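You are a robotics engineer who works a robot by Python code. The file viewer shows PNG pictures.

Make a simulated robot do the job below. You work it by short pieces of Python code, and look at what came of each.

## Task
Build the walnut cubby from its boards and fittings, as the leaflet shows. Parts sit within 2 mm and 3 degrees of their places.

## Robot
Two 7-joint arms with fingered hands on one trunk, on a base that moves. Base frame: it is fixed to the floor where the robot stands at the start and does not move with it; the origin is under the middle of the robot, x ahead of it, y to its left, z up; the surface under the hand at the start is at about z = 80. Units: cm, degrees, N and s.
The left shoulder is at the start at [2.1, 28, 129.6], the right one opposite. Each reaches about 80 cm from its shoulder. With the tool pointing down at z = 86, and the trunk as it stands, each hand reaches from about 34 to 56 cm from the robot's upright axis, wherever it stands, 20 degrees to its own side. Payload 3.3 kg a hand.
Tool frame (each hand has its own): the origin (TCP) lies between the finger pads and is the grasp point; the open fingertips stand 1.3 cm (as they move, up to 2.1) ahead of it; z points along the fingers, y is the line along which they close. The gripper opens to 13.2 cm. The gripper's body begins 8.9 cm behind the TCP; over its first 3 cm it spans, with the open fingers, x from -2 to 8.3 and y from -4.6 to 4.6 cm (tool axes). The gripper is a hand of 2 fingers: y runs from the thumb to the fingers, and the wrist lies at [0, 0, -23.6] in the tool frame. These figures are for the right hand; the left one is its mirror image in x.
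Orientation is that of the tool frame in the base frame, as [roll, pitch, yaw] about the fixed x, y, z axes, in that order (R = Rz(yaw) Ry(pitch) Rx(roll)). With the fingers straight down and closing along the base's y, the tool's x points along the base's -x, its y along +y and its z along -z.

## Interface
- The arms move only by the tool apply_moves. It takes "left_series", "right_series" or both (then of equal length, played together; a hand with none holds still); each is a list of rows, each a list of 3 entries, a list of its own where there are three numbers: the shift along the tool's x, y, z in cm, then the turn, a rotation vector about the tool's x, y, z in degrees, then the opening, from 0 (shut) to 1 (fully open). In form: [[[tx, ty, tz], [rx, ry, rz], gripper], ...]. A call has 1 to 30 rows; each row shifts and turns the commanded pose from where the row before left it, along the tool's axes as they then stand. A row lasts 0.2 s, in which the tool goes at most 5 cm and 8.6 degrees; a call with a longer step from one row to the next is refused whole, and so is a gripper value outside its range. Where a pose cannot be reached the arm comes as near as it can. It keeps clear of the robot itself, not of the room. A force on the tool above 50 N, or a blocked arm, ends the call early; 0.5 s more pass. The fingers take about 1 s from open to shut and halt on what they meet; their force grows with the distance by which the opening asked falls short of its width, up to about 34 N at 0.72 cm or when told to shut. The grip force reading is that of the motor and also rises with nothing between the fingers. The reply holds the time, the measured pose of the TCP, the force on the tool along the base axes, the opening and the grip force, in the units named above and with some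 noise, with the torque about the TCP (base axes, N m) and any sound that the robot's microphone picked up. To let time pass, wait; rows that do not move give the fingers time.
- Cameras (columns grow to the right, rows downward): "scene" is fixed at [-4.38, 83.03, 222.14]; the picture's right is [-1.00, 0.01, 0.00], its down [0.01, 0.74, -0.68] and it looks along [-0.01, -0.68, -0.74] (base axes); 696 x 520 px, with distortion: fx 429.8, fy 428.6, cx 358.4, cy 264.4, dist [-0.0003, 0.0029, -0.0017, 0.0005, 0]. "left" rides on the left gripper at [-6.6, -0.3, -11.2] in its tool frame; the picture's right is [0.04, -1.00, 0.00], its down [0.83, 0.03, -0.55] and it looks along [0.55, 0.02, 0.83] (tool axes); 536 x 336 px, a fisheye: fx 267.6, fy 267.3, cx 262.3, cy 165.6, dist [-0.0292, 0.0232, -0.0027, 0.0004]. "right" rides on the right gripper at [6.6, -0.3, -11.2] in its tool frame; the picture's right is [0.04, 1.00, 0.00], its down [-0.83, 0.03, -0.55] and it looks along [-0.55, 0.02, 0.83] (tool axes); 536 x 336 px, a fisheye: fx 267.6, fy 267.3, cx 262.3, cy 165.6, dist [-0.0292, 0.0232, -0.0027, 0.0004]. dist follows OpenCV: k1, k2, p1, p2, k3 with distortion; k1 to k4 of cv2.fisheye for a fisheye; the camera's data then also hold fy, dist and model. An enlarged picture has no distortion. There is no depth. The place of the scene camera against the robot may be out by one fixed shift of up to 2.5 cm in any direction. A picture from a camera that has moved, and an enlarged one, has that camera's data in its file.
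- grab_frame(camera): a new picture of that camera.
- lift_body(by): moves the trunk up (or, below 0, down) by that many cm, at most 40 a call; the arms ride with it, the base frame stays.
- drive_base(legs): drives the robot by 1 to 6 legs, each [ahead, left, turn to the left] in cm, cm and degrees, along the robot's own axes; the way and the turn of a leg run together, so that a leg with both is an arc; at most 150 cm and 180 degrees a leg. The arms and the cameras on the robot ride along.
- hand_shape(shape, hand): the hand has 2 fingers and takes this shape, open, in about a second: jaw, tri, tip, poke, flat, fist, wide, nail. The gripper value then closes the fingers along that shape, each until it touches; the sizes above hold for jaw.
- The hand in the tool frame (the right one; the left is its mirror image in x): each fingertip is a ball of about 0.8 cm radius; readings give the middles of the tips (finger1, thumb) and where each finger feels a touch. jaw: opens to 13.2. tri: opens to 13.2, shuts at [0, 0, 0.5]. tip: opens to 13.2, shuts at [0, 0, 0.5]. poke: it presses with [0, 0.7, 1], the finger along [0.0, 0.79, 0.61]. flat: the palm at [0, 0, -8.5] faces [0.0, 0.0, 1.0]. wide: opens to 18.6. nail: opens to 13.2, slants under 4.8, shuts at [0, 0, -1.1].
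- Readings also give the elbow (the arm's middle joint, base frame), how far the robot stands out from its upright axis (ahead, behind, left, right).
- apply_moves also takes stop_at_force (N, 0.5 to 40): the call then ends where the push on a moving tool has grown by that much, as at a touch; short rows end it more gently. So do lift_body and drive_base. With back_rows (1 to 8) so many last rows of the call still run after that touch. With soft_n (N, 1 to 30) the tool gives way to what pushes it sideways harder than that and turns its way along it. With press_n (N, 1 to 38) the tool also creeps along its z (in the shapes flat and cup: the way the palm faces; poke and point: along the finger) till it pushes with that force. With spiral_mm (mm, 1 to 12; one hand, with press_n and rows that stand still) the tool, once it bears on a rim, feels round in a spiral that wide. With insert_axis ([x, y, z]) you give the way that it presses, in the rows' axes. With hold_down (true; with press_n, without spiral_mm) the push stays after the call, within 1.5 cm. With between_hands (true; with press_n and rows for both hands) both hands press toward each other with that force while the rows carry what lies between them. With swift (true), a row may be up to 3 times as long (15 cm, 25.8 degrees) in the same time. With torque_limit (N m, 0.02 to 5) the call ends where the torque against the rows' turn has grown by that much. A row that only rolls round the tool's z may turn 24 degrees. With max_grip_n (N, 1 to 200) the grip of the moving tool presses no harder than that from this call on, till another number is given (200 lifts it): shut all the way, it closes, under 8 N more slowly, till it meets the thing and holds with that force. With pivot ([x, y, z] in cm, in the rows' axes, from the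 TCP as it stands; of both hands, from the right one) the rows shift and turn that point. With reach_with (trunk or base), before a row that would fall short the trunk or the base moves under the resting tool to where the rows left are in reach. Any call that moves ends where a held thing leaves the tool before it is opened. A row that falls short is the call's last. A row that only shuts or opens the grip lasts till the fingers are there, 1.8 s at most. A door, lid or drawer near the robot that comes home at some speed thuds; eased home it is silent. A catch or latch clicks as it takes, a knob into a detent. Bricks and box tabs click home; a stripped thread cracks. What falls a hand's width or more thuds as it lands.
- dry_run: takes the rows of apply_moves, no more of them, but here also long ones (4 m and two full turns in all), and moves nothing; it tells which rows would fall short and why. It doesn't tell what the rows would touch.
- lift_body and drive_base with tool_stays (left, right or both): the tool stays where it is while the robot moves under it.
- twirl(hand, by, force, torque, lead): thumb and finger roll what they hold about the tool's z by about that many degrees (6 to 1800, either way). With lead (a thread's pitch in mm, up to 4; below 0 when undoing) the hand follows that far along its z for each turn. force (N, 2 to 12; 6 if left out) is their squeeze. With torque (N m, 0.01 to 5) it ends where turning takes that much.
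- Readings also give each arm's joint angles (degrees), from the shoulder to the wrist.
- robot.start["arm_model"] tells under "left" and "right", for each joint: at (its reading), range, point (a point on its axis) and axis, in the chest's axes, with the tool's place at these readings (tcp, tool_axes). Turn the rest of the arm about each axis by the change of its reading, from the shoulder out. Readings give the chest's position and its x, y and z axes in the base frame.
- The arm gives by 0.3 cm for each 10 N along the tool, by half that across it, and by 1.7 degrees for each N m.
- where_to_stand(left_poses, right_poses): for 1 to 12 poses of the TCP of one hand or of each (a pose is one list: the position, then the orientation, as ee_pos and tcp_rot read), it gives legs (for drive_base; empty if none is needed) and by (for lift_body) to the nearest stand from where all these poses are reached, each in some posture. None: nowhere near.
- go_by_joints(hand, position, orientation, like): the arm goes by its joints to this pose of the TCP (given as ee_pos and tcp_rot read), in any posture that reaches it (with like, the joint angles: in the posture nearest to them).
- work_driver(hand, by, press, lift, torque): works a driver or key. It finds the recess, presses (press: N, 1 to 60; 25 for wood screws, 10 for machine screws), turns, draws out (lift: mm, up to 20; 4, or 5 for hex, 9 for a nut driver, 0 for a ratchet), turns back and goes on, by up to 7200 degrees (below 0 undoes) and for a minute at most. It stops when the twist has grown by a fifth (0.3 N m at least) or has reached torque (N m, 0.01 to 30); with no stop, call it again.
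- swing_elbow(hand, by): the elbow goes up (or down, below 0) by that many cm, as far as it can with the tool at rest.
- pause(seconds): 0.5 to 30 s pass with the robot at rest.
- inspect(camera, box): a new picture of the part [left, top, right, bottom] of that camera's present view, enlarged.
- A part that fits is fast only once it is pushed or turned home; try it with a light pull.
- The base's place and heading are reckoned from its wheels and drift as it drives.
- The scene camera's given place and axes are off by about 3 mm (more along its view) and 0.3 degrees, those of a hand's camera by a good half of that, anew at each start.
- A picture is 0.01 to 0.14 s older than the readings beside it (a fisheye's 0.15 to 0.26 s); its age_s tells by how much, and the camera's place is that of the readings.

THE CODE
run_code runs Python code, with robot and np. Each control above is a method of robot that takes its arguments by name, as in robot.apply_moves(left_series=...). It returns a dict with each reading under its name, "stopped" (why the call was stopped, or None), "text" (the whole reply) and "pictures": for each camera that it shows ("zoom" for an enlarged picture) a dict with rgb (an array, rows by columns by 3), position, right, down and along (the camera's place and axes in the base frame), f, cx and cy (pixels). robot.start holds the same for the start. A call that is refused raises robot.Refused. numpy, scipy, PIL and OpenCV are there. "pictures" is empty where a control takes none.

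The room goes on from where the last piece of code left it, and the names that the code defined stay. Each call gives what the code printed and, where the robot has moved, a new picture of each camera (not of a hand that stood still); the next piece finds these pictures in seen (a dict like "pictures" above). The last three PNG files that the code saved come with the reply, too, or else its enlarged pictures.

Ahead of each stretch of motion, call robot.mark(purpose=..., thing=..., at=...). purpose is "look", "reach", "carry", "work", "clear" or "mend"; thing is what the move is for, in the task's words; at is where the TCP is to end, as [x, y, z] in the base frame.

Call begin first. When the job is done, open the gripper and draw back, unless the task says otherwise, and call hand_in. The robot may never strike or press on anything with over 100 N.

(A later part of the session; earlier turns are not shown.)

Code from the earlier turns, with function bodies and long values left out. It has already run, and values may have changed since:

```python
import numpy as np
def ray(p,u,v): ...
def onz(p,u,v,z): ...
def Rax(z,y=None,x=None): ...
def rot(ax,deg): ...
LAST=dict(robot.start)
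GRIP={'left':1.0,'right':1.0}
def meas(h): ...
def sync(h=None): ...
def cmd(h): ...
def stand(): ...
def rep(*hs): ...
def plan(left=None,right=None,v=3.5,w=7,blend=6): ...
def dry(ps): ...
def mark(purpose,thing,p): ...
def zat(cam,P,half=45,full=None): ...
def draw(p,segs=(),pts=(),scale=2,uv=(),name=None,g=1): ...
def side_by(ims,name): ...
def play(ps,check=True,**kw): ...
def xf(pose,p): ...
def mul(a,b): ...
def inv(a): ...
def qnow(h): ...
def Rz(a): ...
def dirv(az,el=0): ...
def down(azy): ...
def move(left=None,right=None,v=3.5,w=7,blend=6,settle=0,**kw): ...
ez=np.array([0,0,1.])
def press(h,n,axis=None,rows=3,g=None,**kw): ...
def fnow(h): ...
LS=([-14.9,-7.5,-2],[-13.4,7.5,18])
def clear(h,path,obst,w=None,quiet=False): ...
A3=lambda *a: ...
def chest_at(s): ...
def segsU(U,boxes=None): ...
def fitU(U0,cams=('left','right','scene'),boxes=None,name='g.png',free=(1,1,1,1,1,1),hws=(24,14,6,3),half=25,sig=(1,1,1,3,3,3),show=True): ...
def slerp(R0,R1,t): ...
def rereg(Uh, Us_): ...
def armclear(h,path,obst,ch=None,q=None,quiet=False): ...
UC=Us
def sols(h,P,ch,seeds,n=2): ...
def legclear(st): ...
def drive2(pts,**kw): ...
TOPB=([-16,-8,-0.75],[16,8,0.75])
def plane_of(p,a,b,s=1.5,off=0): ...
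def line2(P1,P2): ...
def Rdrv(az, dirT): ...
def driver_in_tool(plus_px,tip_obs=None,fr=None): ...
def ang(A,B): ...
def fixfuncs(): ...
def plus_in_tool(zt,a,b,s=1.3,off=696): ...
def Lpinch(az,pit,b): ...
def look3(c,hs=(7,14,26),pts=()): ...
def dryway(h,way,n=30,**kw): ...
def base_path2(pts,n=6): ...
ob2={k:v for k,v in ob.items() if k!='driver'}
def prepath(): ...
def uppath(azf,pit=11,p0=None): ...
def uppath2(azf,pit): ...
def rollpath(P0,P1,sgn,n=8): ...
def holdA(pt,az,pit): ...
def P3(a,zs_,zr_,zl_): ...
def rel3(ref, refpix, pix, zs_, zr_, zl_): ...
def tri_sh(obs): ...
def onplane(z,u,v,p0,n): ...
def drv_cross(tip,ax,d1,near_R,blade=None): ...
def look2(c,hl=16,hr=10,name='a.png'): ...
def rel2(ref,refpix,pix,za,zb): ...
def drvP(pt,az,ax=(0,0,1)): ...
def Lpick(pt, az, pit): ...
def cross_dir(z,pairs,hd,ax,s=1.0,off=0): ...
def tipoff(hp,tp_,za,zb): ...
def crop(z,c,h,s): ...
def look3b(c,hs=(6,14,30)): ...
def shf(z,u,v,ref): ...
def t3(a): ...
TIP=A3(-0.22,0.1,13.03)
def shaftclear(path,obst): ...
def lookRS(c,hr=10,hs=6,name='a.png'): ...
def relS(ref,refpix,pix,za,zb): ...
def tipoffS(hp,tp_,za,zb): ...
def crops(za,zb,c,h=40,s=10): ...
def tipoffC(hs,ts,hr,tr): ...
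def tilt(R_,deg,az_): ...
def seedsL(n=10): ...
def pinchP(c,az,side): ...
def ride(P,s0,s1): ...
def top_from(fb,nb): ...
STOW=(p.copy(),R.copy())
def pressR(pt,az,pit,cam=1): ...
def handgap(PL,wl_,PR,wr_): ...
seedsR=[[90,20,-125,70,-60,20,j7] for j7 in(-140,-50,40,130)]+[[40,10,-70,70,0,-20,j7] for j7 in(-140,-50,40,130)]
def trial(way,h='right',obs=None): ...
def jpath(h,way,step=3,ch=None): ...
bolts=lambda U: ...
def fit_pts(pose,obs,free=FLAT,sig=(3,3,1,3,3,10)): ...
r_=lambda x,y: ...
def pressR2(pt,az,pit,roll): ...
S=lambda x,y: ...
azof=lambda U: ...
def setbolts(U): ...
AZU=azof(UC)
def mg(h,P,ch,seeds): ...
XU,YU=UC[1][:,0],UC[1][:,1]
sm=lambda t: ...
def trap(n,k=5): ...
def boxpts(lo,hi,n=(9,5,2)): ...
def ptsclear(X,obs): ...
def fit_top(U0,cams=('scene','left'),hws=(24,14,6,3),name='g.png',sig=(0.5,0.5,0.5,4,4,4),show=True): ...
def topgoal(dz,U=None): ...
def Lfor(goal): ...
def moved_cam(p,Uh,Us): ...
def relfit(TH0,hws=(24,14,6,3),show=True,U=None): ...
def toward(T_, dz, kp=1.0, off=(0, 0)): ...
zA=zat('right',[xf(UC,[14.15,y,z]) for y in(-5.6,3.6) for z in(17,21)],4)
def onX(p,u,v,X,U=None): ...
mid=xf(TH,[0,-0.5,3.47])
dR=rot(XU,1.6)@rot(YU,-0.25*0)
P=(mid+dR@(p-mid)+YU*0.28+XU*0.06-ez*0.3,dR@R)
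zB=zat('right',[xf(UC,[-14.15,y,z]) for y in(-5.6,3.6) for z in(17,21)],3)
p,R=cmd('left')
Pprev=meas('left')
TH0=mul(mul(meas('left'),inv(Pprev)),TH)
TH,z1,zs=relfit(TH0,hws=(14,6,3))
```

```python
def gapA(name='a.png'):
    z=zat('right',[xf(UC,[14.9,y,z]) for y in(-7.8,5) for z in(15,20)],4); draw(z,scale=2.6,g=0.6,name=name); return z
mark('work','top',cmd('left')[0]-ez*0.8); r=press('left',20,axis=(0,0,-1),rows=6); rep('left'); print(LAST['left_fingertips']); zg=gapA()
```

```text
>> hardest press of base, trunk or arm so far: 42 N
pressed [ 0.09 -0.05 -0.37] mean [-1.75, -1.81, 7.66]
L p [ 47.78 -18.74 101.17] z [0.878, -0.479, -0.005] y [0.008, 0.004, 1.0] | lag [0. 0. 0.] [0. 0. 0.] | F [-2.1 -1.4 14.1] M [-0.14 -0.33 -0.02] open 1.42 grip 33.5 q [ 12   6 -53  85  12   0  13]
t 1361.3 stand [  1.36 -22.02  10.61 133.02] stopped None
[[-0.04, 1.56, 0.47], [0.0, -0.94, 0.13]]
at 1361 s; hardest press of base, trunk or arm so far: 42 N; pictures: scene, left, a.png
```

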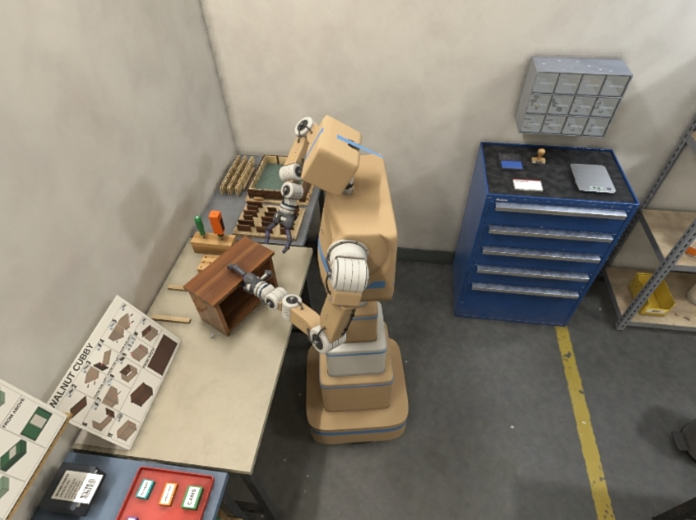

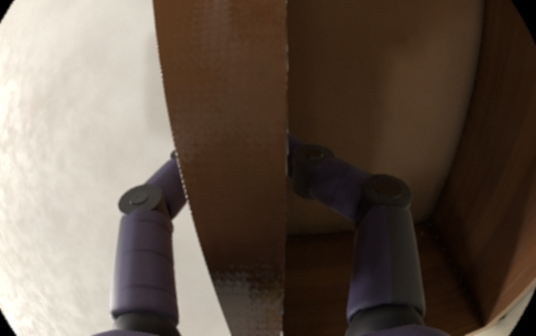

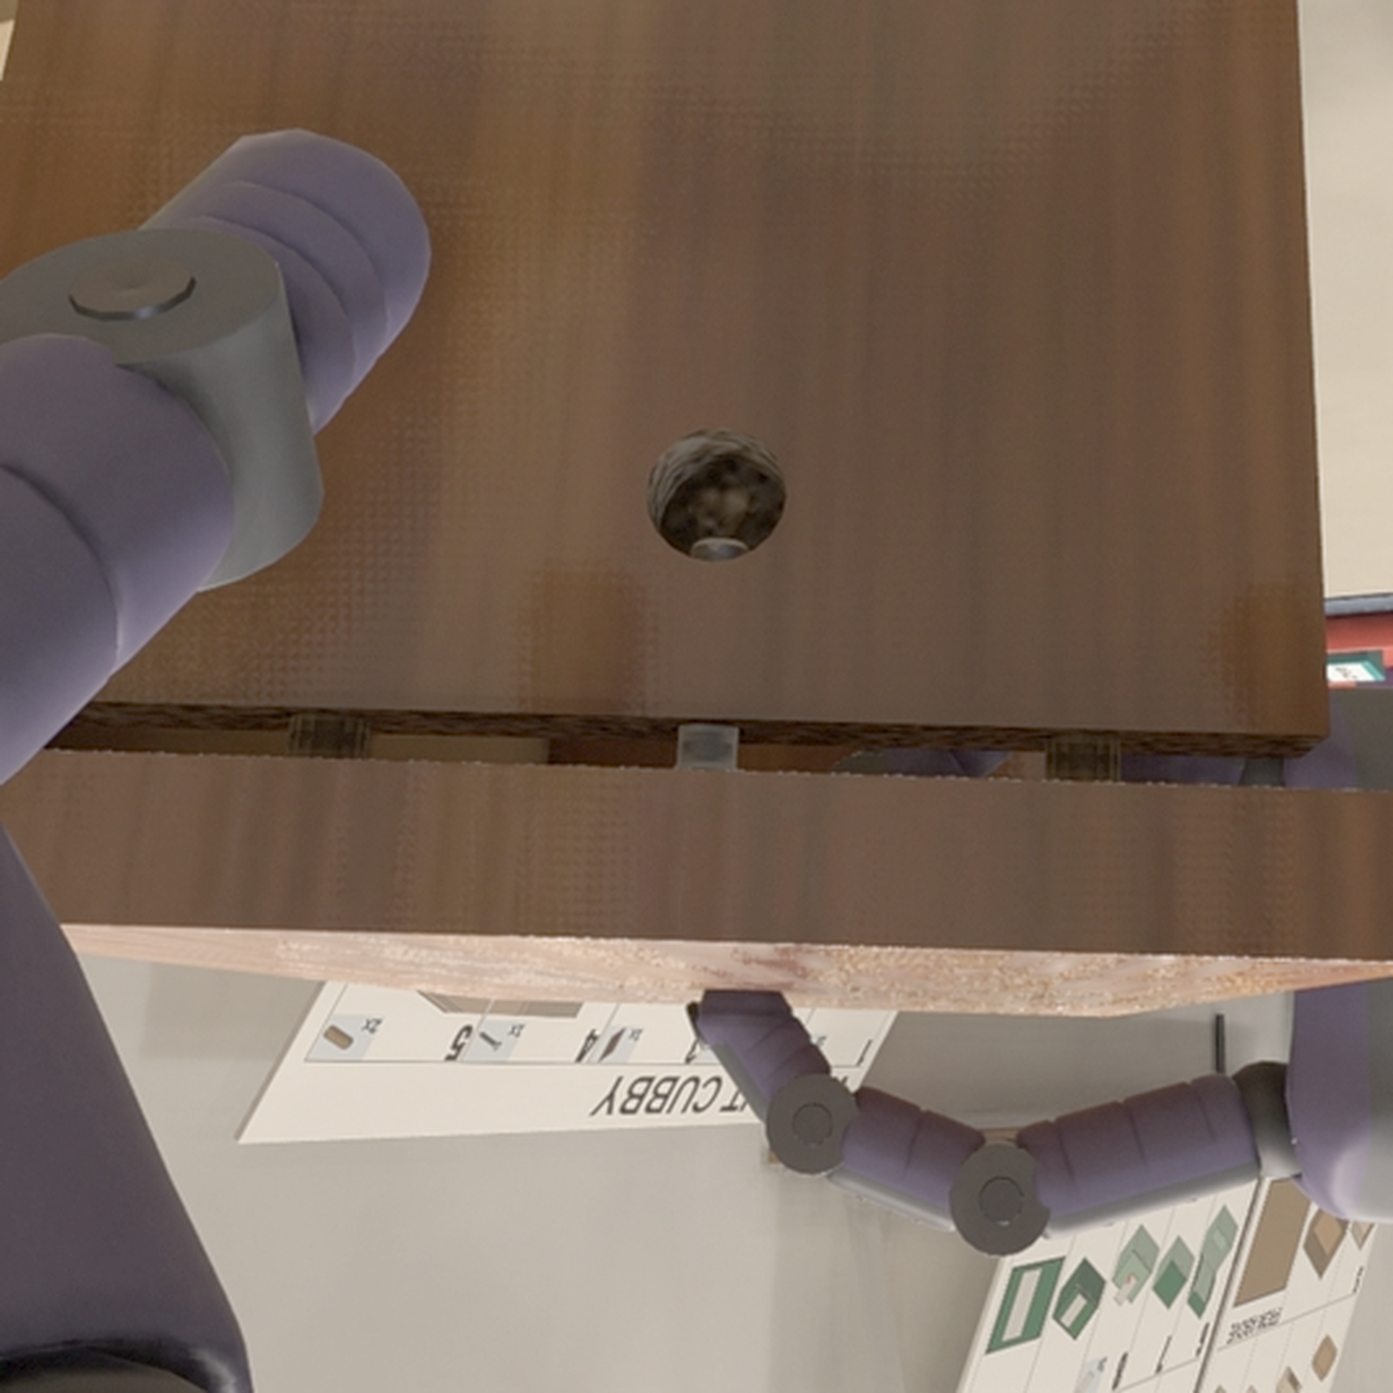

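```python
s0=np.array(stand()); ST2=(10,-16,10,135); ch2=chest_at(ST2)
ob2['top']=((xf(UC,[0,-0.5,19.5]),UC[1]),TOPB)
PLp=(xf(UC,[-14.15,-1,20.25+1.3]),down(AZU)); PRp=(xf(UC,[14.15,-1,20.25+1.3]),down(AZU+180))
for st in[(10,-16,10,133),(10,-16,10,137),(10,-16,10,141),(10.5,-17,8,137),(10,-18,5,137),(10,-15,14,137)]:
    c=chest_at(st); print(st,legclear(np.array(st[:3])),sols('left',PLp,c,[qnow('left'),[60,10,-110,90,-50,-70,0],[40,10,-60,60,-20,-70,0]],2),sols('right',PRp,c,[qnow('right')]+seedsR[:3],1),sols('right',(A3(65.3,-49.3,93.7),down(90)),c,[[89,57,-131,33,-65,33,3]]+seedsR[1:3],1))
```

```text
(10, -16, 10, 133) 5.7 [] [([111, 29, -114, 132, -68, 4, 48], 12, 10)] [([88, 27, -126, 39, -63, 26, 29], 21, 22)]
(10, -16, 10, 137) 5.7 [] [([103, 28, -116, 129, -68, -3, 45], 15, 10)] [([80, 22, -127, 26, -60, 31, 26], 20, 20)]
(10, -16, 10, 141) 5.7 [([64, -21, -16, 22, -64, -84, 52], 2, 8)] [([99, 26, -121, 125, -63, -9, 42], 19, 10)] [([72, 16, -143, 15, -45, 45, 38], 4, 17)]
(10.5, -17, 8, 137) 4.2 [([43, -21, -21, 66, -1, -113, -6], 2, 3)] [([103, 24, -115, 127, -67, -2, 46], 17, 10)] [([78, 15, -132, 19, -60, 36, 26], 15, 18)]
(10, -18, 5, 137) 2.5 [] [([107, 17, -120, 121, -61, 1, 43], 23, 11)] []
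(10, -15, 14, 137) 7.5 [] [([99, 36, -111, 135, -74, -6, 48], 9, 9)] [([82, 36, -120, 43, -61, 20, 28], 23, 24)]
at 1361 s; hardest press of base, trunk or arm so far: 42 N; pictures: none, as the robot has not moved
```

```python
def pressT(pt,az,pit,cam=1,roll=0):
    z=Rz(az)@A3(np.cos(np.radians(pit)),0,-np.sin(np.radians(pit))); R_=Rax(z,y=dirv(az+90))
    if R_[2,0]*cam<0: R_=R_@Rz(180)
    R_=R_@Rz(roll); return (np.array(pt,float)+ez*0.8-R_[:,2]*0.5,R_)
ptB=xf(UC,[-14.15,-1,20.25]); ptA=xf(UC,[14.15,-1,20.25])
sd=[[12,6,-53,85,12,0,13],[50,10,-60,70,-20,-60,100],[50,10,-60,70,-20,-60,-70],[80,10,-120,70,-20,-40,-70],[80,10,-120,70,-20,-40,100]]
for st in[tuple(s0),(10,-16,10,135),(8,-17,12,133)]:
  c=chest_at(st)
  for az,pit in((-27,55),(-27,65),(-45,60),(-27,75)):
    print(np.round(st),az,pit,[sols('left',pressT(ptB,az,pit,cam),c,sd,1) for cam in(1,-1)])
```

```text
[  1. -22.  11. 133.] -27 55 [[([92, 15, -105, 80, -45, -11, 25], 38, 18)], [([101, 11, -122, 82, -33, -5, -144], 25, 17)]]
[  1. -22.  11. 133.] -27 65 [[([96, 5, -108, 64, -53, 3, 26], 28, 16)], [([101, 3, -119, 67, -45, 8, -147], 25, 15)]]
[  1. -22.  11. 133.] -45 60 [[([92, 12, -103, 65, -49, 7, 2], 35, 18)], [([76, 9, -64, 55, -71, -17, 158], 13, 16)]]
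[  1. -22.  11. 133.] -27 75 [[([100, -10, -127, 43, -53, 29, 27], 13, 12)], [([100, -10, -127, 43, -53, 29, -152], 13, 12)]]
[ 10 -16  10 135] -27 55 [[([95, 11, -112, 101, -46, -27, 47], 34, 14)], [([93, 12, -109, 101, -48, -27, -134], 35, 14)]]
[ 10 -16  10 135] -27 65 [[([97, 5, -109, 91, -55, -12, 47], 28, 15)], [([98, 5, -110, 91, -54, -12, -132], 28, 15)]]
[ 10 -16  10 135] -45 60 [[([93, 14, -107, 94, -46, -10, 22], 37, 16)], [([103, 10, -123, 95, -32, -5, -149], 23, 16)]]
[ 10 -16  10 135] -27 75 [[([97, -2, -107, 75, -64, 1, 42], 20, 14)], [([98, -3, -109, 75, -62, 2, -137], 20, 13)]]
[  8 -17  12 133] -27 55 [[([94, 11, -105, 95, -49, -22, 41], 34, 15)], [([97, 10, -110, 96, -46, -20, -137], 33, 15)]]
[  8 -17  12 133] -27 65 [[([99, 3, -108, 84, -55, -6, 42], 26, 15)], [([97, 4, -106, 83, -57, -7, -139], 27, 15)]]
[  8 -17  12 133] -45 60 [[([96, 11, -107, 86, -46, -3, 19], 34, 17)], [([106, 7, -125, 89, -30, 3, -151], 21, 16)]]
[  8 -17  12 133] -27 75 [[([99, -6, -108, 65, -64, 7, 35], 17, 12)], [([98, -6, -107, 65, -65, 7, -146], 17, 13)]]
at 1361 s; hardest press of base, trunk or arm so far: 42 N; pictures: none, as the robot has not moved
```

```python
for st in[(10,-16,10,135),(10,-16,10,139),(10,-17,7,138)]:
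    c=chest_at(st); print(st,sols('left',PLp,c,[[97,-10,-107,55,-70,20,j] for j in(-50,50,130)],2), sols('left',pressT(ptB,-27,80),c,[[97,-10,-107,55,-70,20,40]],1))
ST2=(10,-16,10,133.1)
PLq=pressT(ptB,AZU,75); HL=ride((PLq[0]+ez*4.5,PLq[1]),ST2,s0); HR=ride((PRp[0]+ez*3.5,PRp[1]),ST2,s0); print(HL[0],HR[0])
pL,RL=cmd('left'); R0_=Rax(YU,y=ez); p1=A3(pL[0],pL[1],101.75)
print(ang(R0_,HL[1]))
WL=[(p1,R0_,0.3),(p1-YU*10.5,R0_,0.3),(p1-YU*11.5+ez*7,slerp(R0_,HL[1],0.3),0.1),(HL[0]+ez*2-YU*1,slerp(R0_,HL[1],0.75),0.03),(HL[0],HL[1],0.03)]
WR=[(cmd('right')[0]+ez*5+XU*1,slerp(cmd('right')[1],HR[1],0.5),0.49),(HR[0],HR[1],0.49)]
pp=plan(left=WL,right=WR,v=2.8,w=6,blend=3); dry(pp)
for h in pp: clear(h,pp[h][3:],ob2); armclear(h,pp[h],ob2)
print(min(handgap(a[:2],a[2]*13.2,b[:2],b[2]*13.2) for a,b in zip(pp['left'],pp['right']))); jpath('left',WL,4)
```

```text
(10, -16, 10, 135) [] [([98, -8, -109, 65, -67, 9, 38], 15, 12)]
(10, -16, 10, 139) [] [([90, -8, -107, 60, -67, 3, 33], 15, 12)]
(10, -17, 7, 138) [([95, -16, -122, 45, -68, 26, 121], 7, 11)] [([96, -2, -113, 72, -62, 6, 42], 21, 14)]
[ 45.26 -11.96 108.  ] [ 32.64 -37.29 107.02]
111.43448145429922
dry(26): every row is in reach
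left fingertips at the last pose, as now bent (base frame): [[43.1, -19.9, 106.5], [44.5, -17.8, 106.8]]
right fingertips at the last pose, as now bent (base frame): [[24.0, -39.2, 106.5], [31.9, -44.5, 106.5]]
left {'top': (1.0, 1, [-0.0, -2.8, 0.5])}
left arm {'top': (6.6, 0)}
right {'A': (5.7, 0, [0.0, -4.6, 0.5]), 'top': (4.9, 0, [0.0, -4.6, 0.5])}
right arm {}
13.3
   0 [ 47.8 -18.7 101.3] [ 14   6 -55  84  15  -1  15] e0.0 m29
   4 [ 39.9 -14.6 102.1] [  5  21 -62 105  23  -5  13] e0.0 m39
   8 [ 37.8 -13.5 107.6] [ 23  36 -60 128  -5 -37  23] e0.0 m16
   12 [ 40.7 -12.6 109.3] [ 62  33 -67 121 -51 -32  59] e0.0 m22
   16 [ 44.1 -11.6 109.7] [ 95  20 -92 101 -58  -8  59] e0.0 m25
   20 [ 45.2 -11.9 108.2] [ 107   -1 -107   79  -64    9   47] e0.0 m20
   21 [ 45.3 -12.  108. ] [ 107   -3 -108   77  -65   10   45] e0.0 m19
at 1361 s; hardest press of base, trunk or arm so far: 42 N; pictures: scene
```

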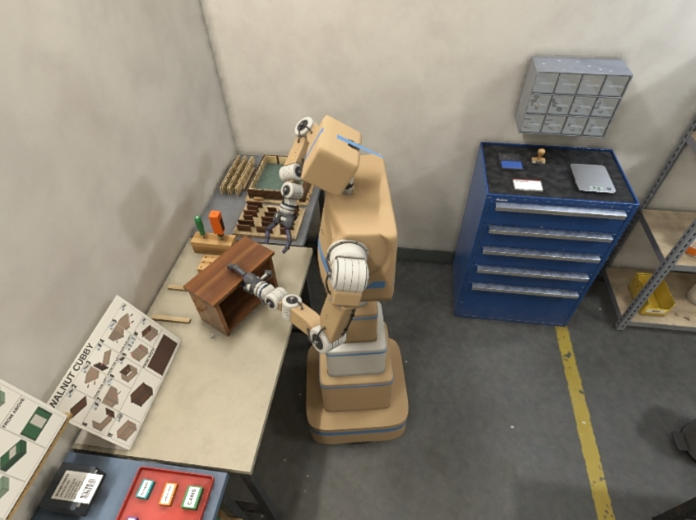

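```python
mark('clear','top',p1-YU*10.5); r=play({'left':[(p1,R0_,0.0),(p1,R0_,0.3)]},check=False); rep('left')
sync('left'); p1=cmd('left')[0]; p1[2]=101.55
WL[0]=(p1-YU*1.0,R0_,0.3); WL[1]=(p1-YU*10.5,R0_,0.3)
mark('reach','top',HL[0]); r=move(left=WL,right=WR,v=2.8,w=6,blend=3); rep()
```

```text
>> hardest press of base, trunk or arm so far: 42 N
L p [ 47.92 -18.58 100.61] z [0.888, -0.46, -0.021] y [0.019, -0.008, 1.0] | lag [ 0.14  0.16 -1.14] [ 0.5  1.1 -0. ] | F [-0.1 -0.  -0.2] M [-0.01 -0.01  0.01] open 4.1 grip 0.0 q [ 11   5 -53  85  14  -2  12]
t 1362.9 stand [  1.36 -22.02  10.61 132.98] stopped None
>> hardest press of base, trunk or arm so far: 42 N
L p [ 45.29 -12.14 108.1 ] z [0.229, -0.112, -0.967] y [-0.446, -0.895, -0.002] | lag [ 0.03 -0.18  0.1 ] [0.2 0.1 0.3] | F [-0.4 -0.1  0.6] M [-0.01 -0.01  0.02] open 0.52 grip 0.0 q [ 104   -1 -101   78  -71    5   44]
R p [ 32.62 -37.   107.04] z [-0.008, 0.0, -1.0] y [-0.893, 0.449, 0.007] | lag [-0.02  0.29  0.02] [0.  0.4 0.1] | F [0.  0.4 1.1] M [-0.    0.02 -0.01] open 6.47 grip 0.1 q [ 116   30 -110  135  -70   11   50]
t 1368.4 stand [  1.36 -22.02  10.61 133.27] stopped None
at 1368 s; hardest press of base, trunk or arm so far: 42 N; pictures: scene, right, left
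```

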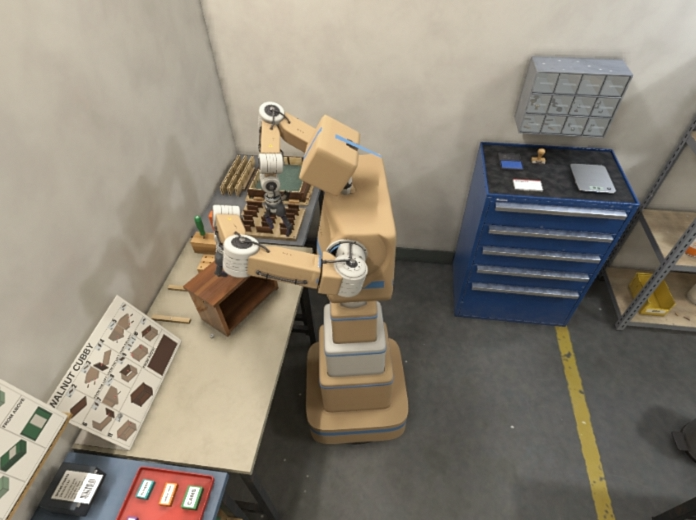

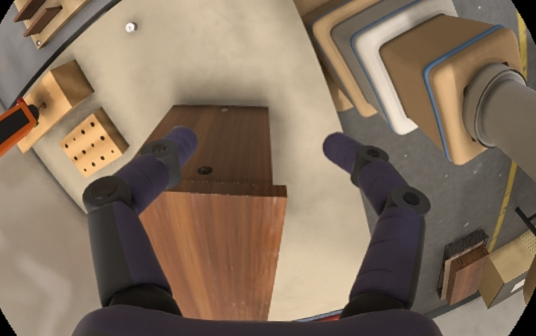

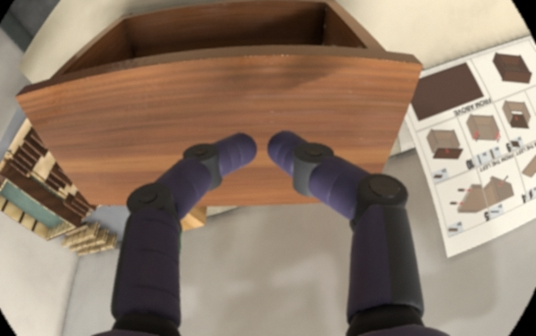

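```python
print([legclear(np.array(x)) for x in base_path2([ST2[:3]],6)])
mark('reach','top',PLq[0]+ez*4.5); r=drive2([ST2[:3]]); rep()
TOPU=lambda g:([-16,-8.5,18+g],[16,7.5,19.5+g])
Uh,pics=fitU(UC,cams=('left','right'),boxes=(TOPU(0.75),),free=(1,1,1,0,0,1),hws=(40,24,14,6,3),sig=(1,1,0.2,1,1,2),name='a.png'); print(Uh[0],azof(Uh))
```

```text
[np.float64(2.9), np.float64(3.4), np.float64(4.0), np.float64(4.9), np.float64(5.7)]
>> hardest press of base, trunk or arm so far: 42 N
L p [ 54.11  -6.28 108.26] z [0.226, -0.116, -0.967] y [-0.458, -0.889, 0.0] | lag [0. 0. 0.] [0. 0. 0.] | F [-0.5 -0.1 -0.4] M [0.01 0.   0.  ] open 0.52 grip 0.1 q [ 104   -2 -101   78  -71    6   44]
R p [ 41.18 -31.12 107.03] z [0.001, -0.002, -1.0] y [-0.89, 0.455, -0.002] | lag [0. 0. 0.] [0. 0. 0.] | F [-0.5  0.3  1.5] M [-0.04  0.01 -0.01] open 6.47 grip 0.0 q [ 116   30 -110  135  -70   11   51]
t 1370.2 stand [  9.79 -15.1   10.21 133.25] stopped None
fit: d [ 0.05  0.17 -0.08  0.    0.    0.03] inliers 114/114
[ 48.55 -19.32  81.97] -27.343790946113238
at 1370 s; hardest press of base, trunk or arm so far: 42 N; pictures: scene, right, left, a.png
```

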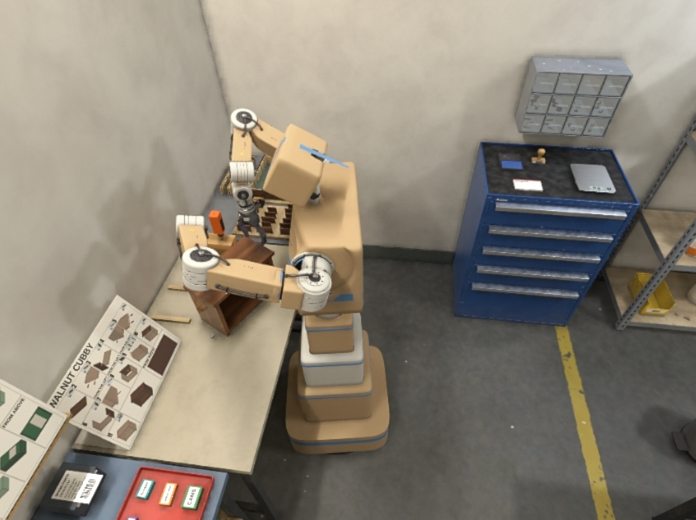

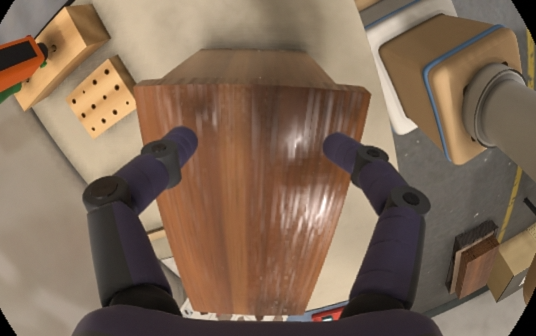

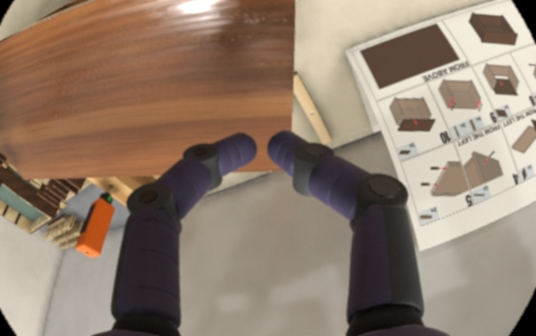

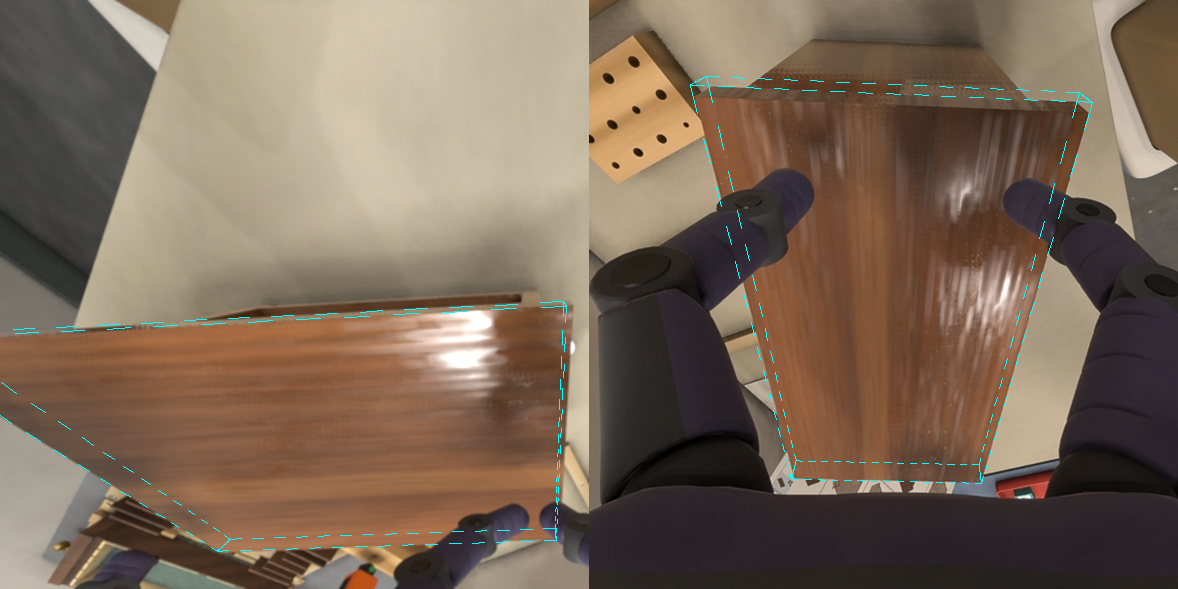

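```python
rereg((Uh[0]-XU*0.25,UC[1]),UC); sync()
PLq=pressT(xf(UC,[-13.7,-1.1,20.2]),AZU,75); PRp=(xf(UC,[14.0,-1,20.2+1.3]),down(AZU+180))
mark('work','top',PRp[0]); r=move(left=[(PLq[0]+ez*0.45,PLq[1],0.02)],right=[(PRp[0]+ez*0.45,PRp[1],0.49)],v=1.5); rep()
def press2(n,rows=4,**kw):
    p0={h:meas(h)[0] for h in('left','right')}
    r=play({h:[cmd(h)+(GRIP[h],)]*rows for h in('left','right')},check=False,press_n=n,**kw)
    for h in p0: print(h,'went',meas(h)[0]-p0[h],'mean',LAST.get(h+'_mean force'),LAST[h+'_fingertips'])
    return r
r=press2(8,rows=5); rep()
```

```text
rereg: yaw 0.00 shift at object [ 0.16  0.4  -0.08]
>> hardest press of base, trunk or arm so far: 42 N
L p [ 53.61  -6.71 103.94] z [0.226, -0.115, -0.967] y [-0.458, -0.889, -0.002] | lag [-0.11  0.05 -0.04] [0.2 0.2 0.1] | F [0.1 0.3 0.2] M [-0.01  0.03  0.03] open 0.3 grip 0.0 q [  99   -2 -103   78  -68    1   43]
R p [ 41.14 -31.4  103.9 ] z [-0.006, -0.003, -1.0] y [-0.886, 0.463, 0.003] | lag [-0.04  0.07 -0.1 ] [-0.2  0.3 -0.2] | F [0.2 0.9 0.5] M [ 0.01  0.   -0.02] open 6.47 grip 0.1 q [ 111   29 -112  134  -69    5   50]
t 1371.5 stand [  9.6  -15.5   10.21 133.23] stopped None
>> hardest press of base, trunk or arm so far: 42 N
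left went [ 0.23 -0.11 -0.4 ] mean [-0.43, 1.0, 5.85] [[0.0, 0.89, 0.5], [0.01, -0.83, 0.38]]
right went [-0.06  0.   -0.3 ] mean [-0.11, -0.64, 5.21] [[-0.01, 4.01, 0.53], [-0.06, -4.05, 0.43]]
L p [ 53.84  -6.82 103.54] z [0.229, -0.117, -0.966] y [-0.46, -0.888, -0.002] | lag [0. 0. 0.] [0. 0. 0.] | F [-1.2  1.7  8.8] M [ 0.08  0.01 -0.02] open 0.31 grip 0.0 q [  98   -2 -104   77  -67    1   42]
R p [ 41.08 -31.4  103.6 ] z [-0.006, -0.001, -1.0] y [-0.887, 0.462, 0.005] | lag [0. 0. 0.] [0. 0. 0.] | F [ 0.5 -0.9  7.4] M [0.08 0.21 0.02] open 6.42 grip 0.2 q [ 110   29 -113  133  -69    4   49]
t 1373.0 stand [  9.6  -15.5   10.21 133.32] stopped None
at 1373 s; hardest press of base, trunk or arm so far: 42 N; pictures: scene, right, left
```

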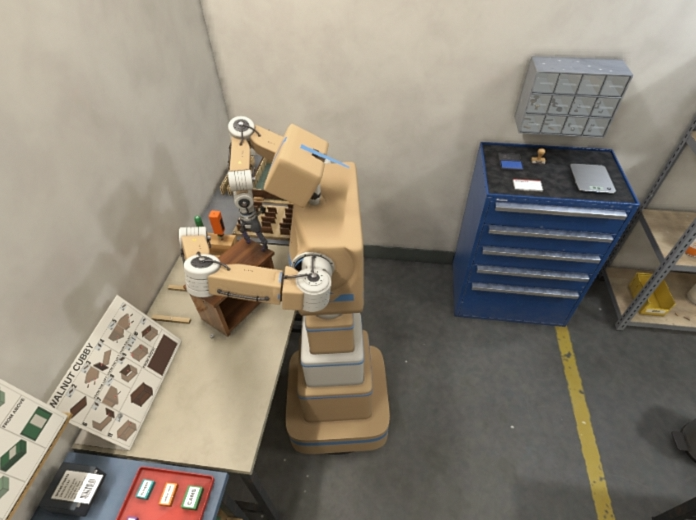

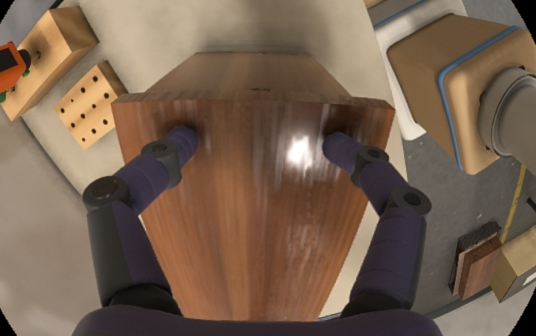

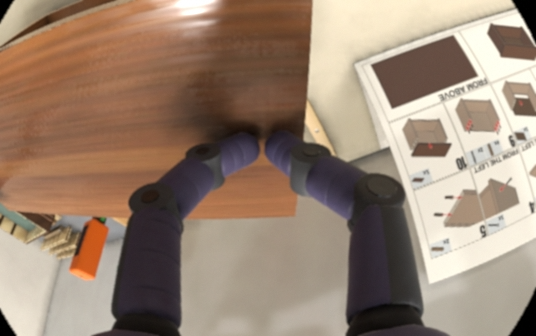

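```python
r=press2(36,rows=12); rep()
zs=zat('scene',[xf(UC,[-15,y,z]) for y in(-9,8) for z in(12,21)],6); draw(zs,segs=segsU(UC,(LS,TOPU(0))),scale=1.6,name='a.png')
```

```text
>> hardest press of base, trunk or arm so far: 42 N
left went [ 0.35 -0.01 -0.9 ] mean [-3.24, 5.85, 28.04] [[-0.09, 0.37, 0.02], [-0.05, -0.75, -0.02]]
right went [-0.01  0.01 -0.44] mean [-0.94, -4.42, 30.87] [[-0.02, 3.98, 0.49], [-0.06, -4.05, 0.43]]
L p [ 54.19  -6.84 102.64] z [0.236, -0.114, -0.965] y [-0.455, -0.89, -0.007] | lag [0. 0. 0.] [0. 0. 0.] | F [-4.9  5.6 33.9] M [0.18 0.04 0.  ] open 1.05 grip 5.1 q [  97   -3 -105   73  -66    1   41]
R p [ 41.07 -31.39 103.16] z [-0.008, 0.004, -1.0] y [-0.887, 0.462, 0.009] | lag [0. 0. 0.] [0. 0. 0.] | F [ 1.1 -4.9 35.3] M [0.07 0.35 0.05] open 6.31 grip 0.0 q [ 109   29 -113  131  -69    4   47]
t 1375.7 stand [  9.6  -15.5   10.21 133.23] stopped None
at 1376 s; hardest press of base, trunk or arm so far: 42 N; pictures: scene, right, left, a.png
```

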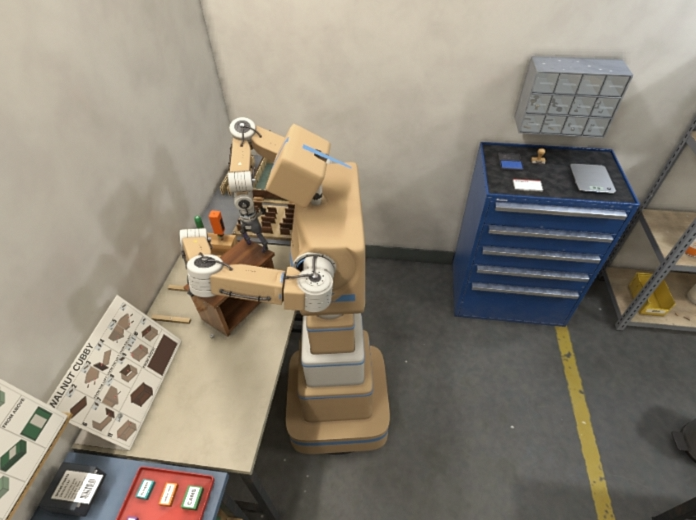

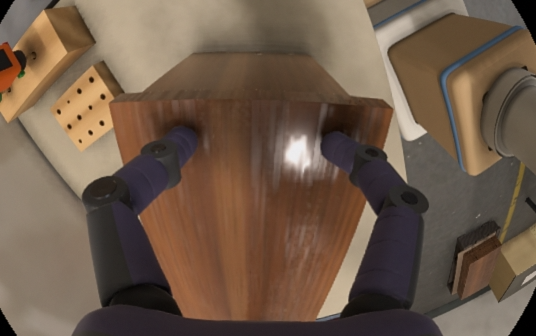

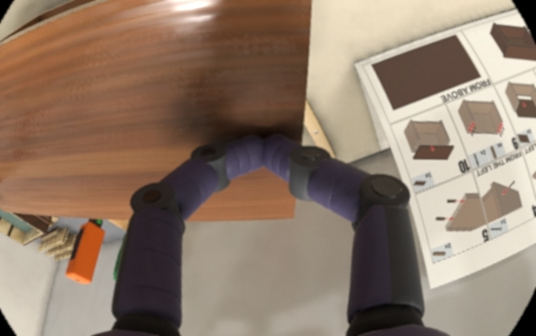

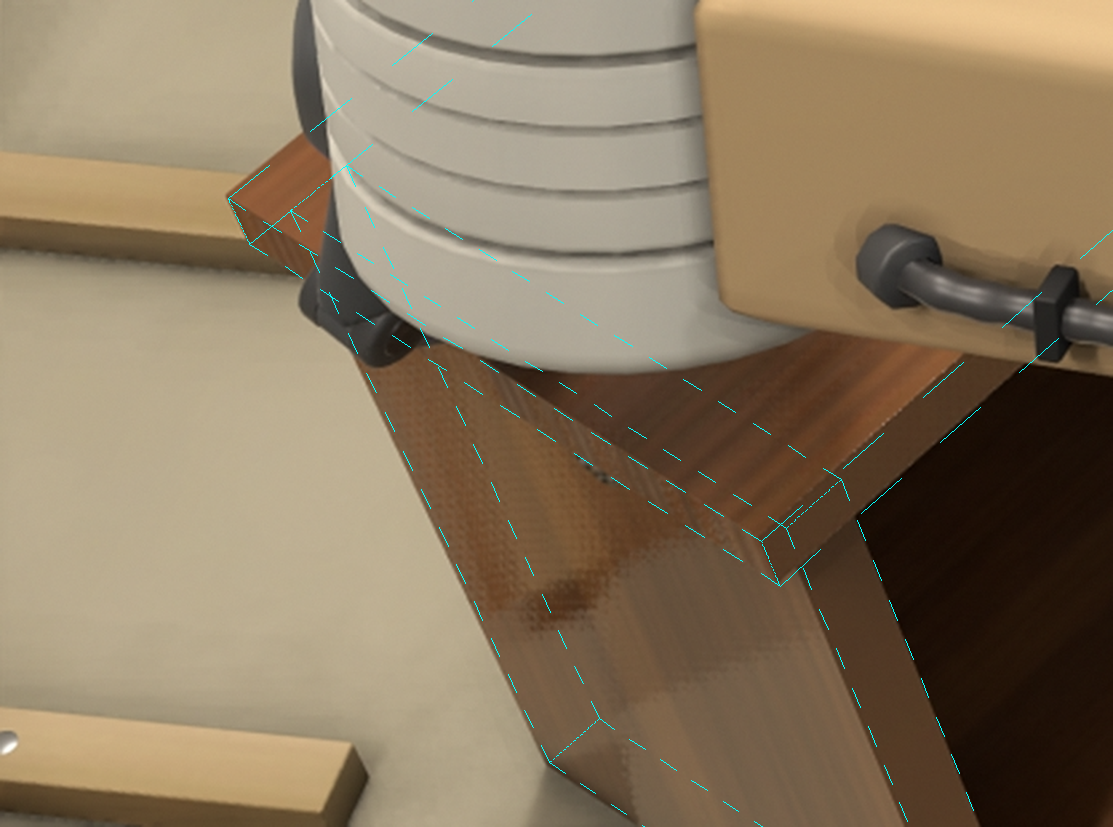

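```python
def tipz(h): p,R=meas(h); return np.mean([(p+R@np.array(t))[2] for t in LAST[h+'_fingertips']])
print(tipz('left'),tipz('right'))
r=press2(38,rows=6); print(tipz('left'),tipz('right'))
def push_to(F,n=3):
    ps={}
    for h in('left','right'):
        p,R=cmd(h); Fz=np.linalg.norm(fnow(h)); d=max(F-Fz,0)*0.03; ps[h]=[(p-ez*d*s_,R,GRIP[h]) for s_ in(0.4,0.75,1)+(1,)*n]
    r=play(ps,check=False); print([(np.round(fnow(h),1),round(tipz(h),2)) for h in ps],r['stopped']); return r
r=push_to(44)
```

```text
102.62292679344947 102.69971208664782
>> hardest press of base, trunk or arm so far: 42 N
left went [-0.   -0.04 -0.05] mean [-4.56, 6.71, 36.08] [[-0.09, 0.37, 0.02], [-0.05, -0.75, -0.02]]
right went [-0.04 -0.02 -0.05] mean [1.23, -5.67, 37.06] [[-0.03, 3.99, 0.55], [0.01, -4.08, 0.37]]
102.57324679512709 102.64955399180641
>> hardest press of base, trunk or arm so far: 42 N
[(array([-5.9,  6.5, 40. ]), np.float64(102.53)), (array([ 3.7, -5.1, 38.7]), np.float64(102.55))] None
at 1379 s; hardest press of base, trunk or arm so far: 42 N; pictures: scene
```

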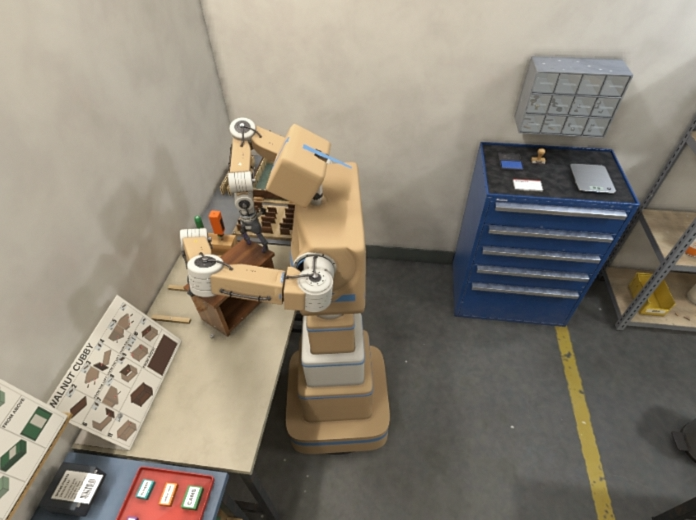

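```python
r=push_to(46.5,2)
if not r['stopped']: r=push_to(47,3)
rep()
print('gap before',onX(zg,705/2.6,718/2.6,14.9).round(2),onX(zg,705/2.6,769/2.6,16.0).round(2),onX(zg,705/2.6,941/2.6,16.0).round(2))
```

```text
>> hardest press of base, trunk or arm so far: 42 N
[(array([-3.4,  5.9, 43.8]), np.float64(102.52)), (array([ 1.5, -5.9, 43.3]), np.float64(102.36))] None
>> hardest press of base, trunk or arm so far: 42 N
[(array([-4.2,  6. , 46. ]), np.float64(102.51)), (array([ 2. , -6.7, 47.5]), np.float64(102.4))] None
L p [ 54.27  -6.86 102.53] z [0.242, -0.113, -0.964] y [-0.454, -0.891, -0.01] | lag [0.09 0.02 0.4 ] [-0.1 -0.3  0.1] | F [-4.2  6.  46. ] M [0.28 0.06 0.02] open 1.36 grip 4.8 q [  97   -4 -105   73  -66    0   40]
R p [ 40.94 -31.45 102.94] z [0.002, 0.001, -1.0] y [-0.888, 0.46, -0.002] | lag [-0.1  -0.04  0.29] [-0.2 -0.7  0.1] | F [ 2.  -6.7 47.5] M [0.14 0.54 0.04] open 6.43 grip 0.0 q [ 108   29 -113  131  -69    3   47]
t 1381.7 stand [  9.6  -15.5   10.21 133.33] stopped None
gap before [14.9  -1.19 17.98] [16.   -1.34 18.64] [16.   -1.45 20.2 ]
at 1382 s; hardest press of base, trunk or arm so far: 42 N; pictures: scene
```

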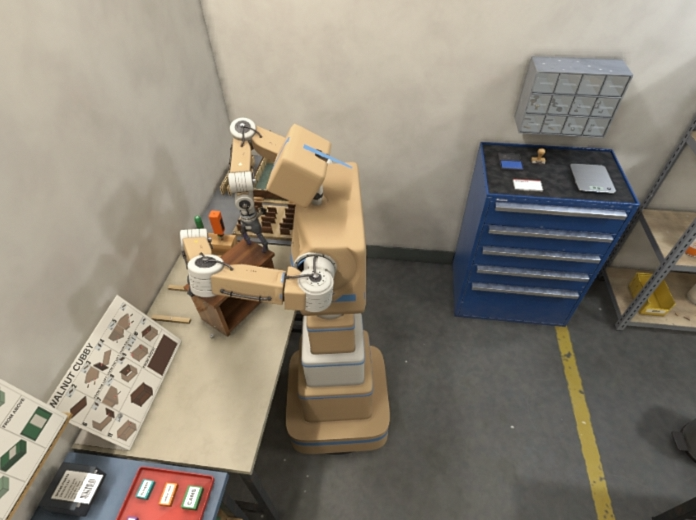

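```python
ob2['top']=((xf(UC,[0,-0.5,18.75]),UC[1]),TOPB)
pR,RR=cmd('right'); pL,RL=cmd('left')
ENT=(A3(56.2,-49.3,95.4),down(90),0.5)
WR=[(pR+ez*3.6,RR,0.49),(pR+A3(4,-8,4.5),slerp(RR,ENT[1],0.4),0.49),(A3(52,-47,100),slerp(RR,ENT[1],0.9),0.5),ENT]
print(trial(WR)); ps=plan(right=WR,v=2.6,w=6,blend=3)['right']; armclear('right',ps,ob2); clear('right',ps[3:],ob2)
psL=[(pL+ez*1.05*s_,RL,GRIP['left']) for s_ in np.minimum(np.arange(1,len(ps)+1)/3,1)]
mark('reach','driver',ENT[0]); r=play({'left':psL,'right':ps}); rep()
zr=zat('right',[A3(65,-49.3,86),A3(65,-49.3,101)],45); zs=zat('scene',[A3(65,-49,84),A3(65,-49,104),A3(55,-49,96)],10); side_by([draw(zs,scale=1.2),draw(zr,scale=1.6)],'a.png')
```

```text
(13, 'every row is in reach', {'A': (2.3, 0), 'top': (0.8, 0)})
right arm {}
right {'A': (3.8, 5, [0.0, 4.1, 0.5]), 'panel': (4.6, 5, [0.0, 4.1, 0.5]), 'driver': (4.3, 11, [0.0, -0.8, -10.7]), 'top': (2.0, 5, [0.0, 4.1, 0.5])}
>> hardest press of base, trunk or arm so far: 42 N
L p [ 54.31  -6.92 102.68] z [0.233, -0.116, -0.965] y [-0.456, -0.89, -0.003] | lag [ 0.13 -0.04 -0.5 ] [-0.2  0.2  0. ] | F [-8.1  6.1 28. ] M [0.21 0.08 0.05] open 1.19 grip 5.2 q [  97   -3 -104   74  -66    0   41]
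R p [ 56.43 -49.12  94.09] z [0.009, -0.002, -1.0] y [-0.002, 1.0, -0.002] | lag [ 0.23  0.18 -1.31] [-0.1 -0.5  0.1] | F [-0.3 -0.6  0.1] M [-0.03  0.03  0.  ] open 6.53 grip 0.0 q [  96   48 -124   86  -61    5   48]
t 1385.9 stand [  9.6  -15.5   10.21 133.41] stopped None
at 1386 s; hardest press of base, trunk or arm so far: 42 N; pictures: scene, right, a.png
```

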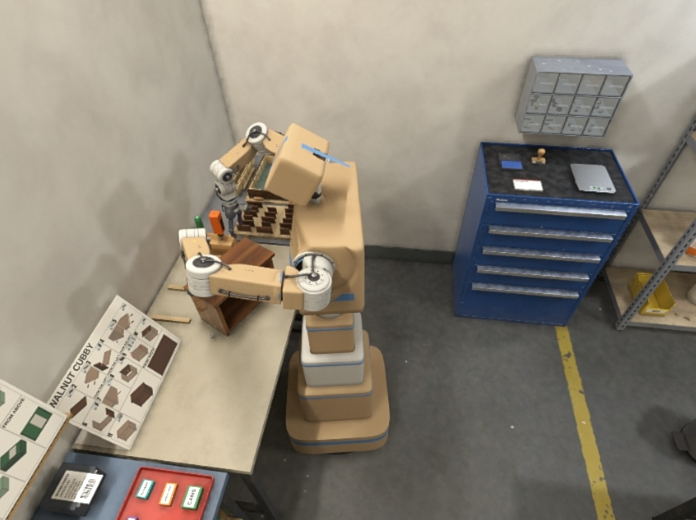

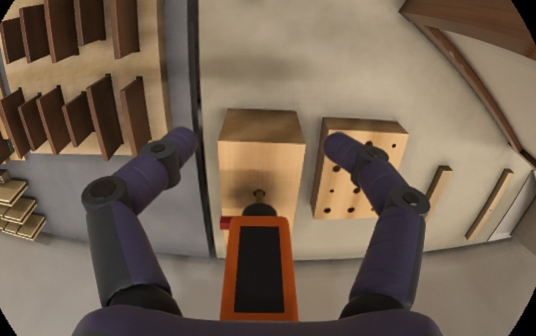

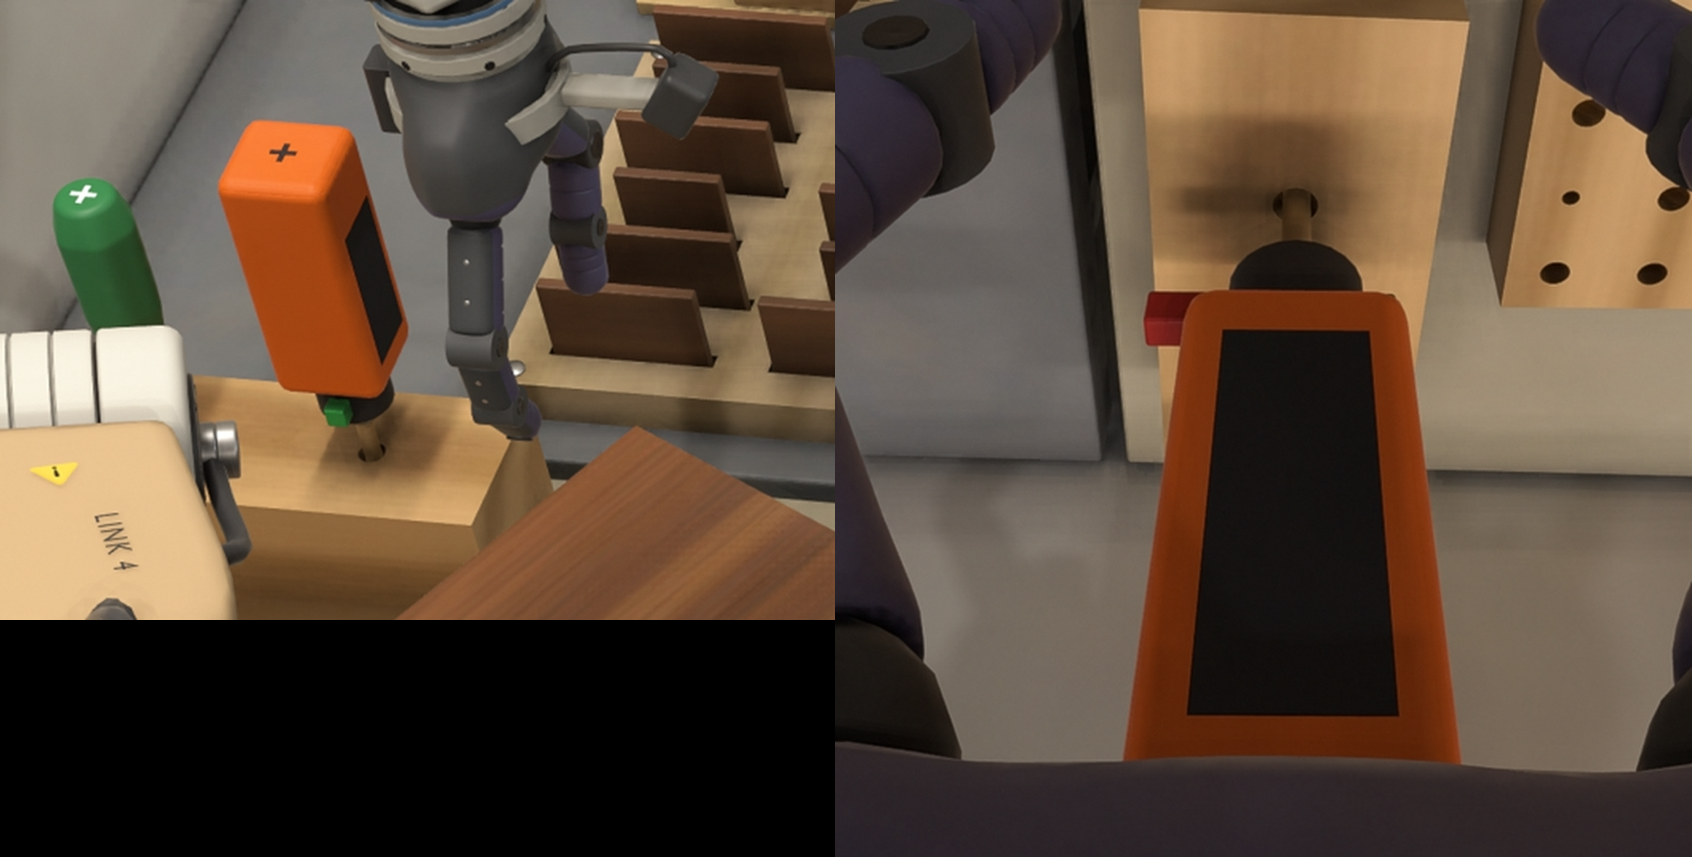

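```python
sync('right')
hS=onz(zs,371/1.2,453/1.2,87.02); hR=onz(zr,(1295-835)/1.6,204/1.6,87.02); tS=onz(zs,283/1.2,153/1.2,102.7); print(hS,hR,tS)
print('label edges',[onplane(zr,(x-835)/1.6,y/1.6,A3(hR[0]-2.2,0,0),A3(1,0,0)).round(2) for x,y in((1222,330),(1371,331),(1187,714),(1399,716))])
print(STOW[0],STOW[1].round(3),TIP)
```

```text
[ 65.29 -49.06  87.02] [ 65.19 -48.94  87.02] [ 64.78 -48.95 102.7 ]
label edges [array([ 62.99, -50.26,  93.12]), array([ 62.99, -47.61,  93.05]), array([ 62.99, -50.26,  99.46]), array([ 62.99, -47.61,  99.44])]
[ 64.28 -49.35  93.69] [[-1.    0.   -0.02]
 [ 0.    1.   -0.01]
 [ 0.02 -0.01 -1.  ]] [-0.22  0.1  13.03]
at 1386 s; hardest press of base, trunk or arm so far: 42 N; pictures: none, as the robot has not moved
```

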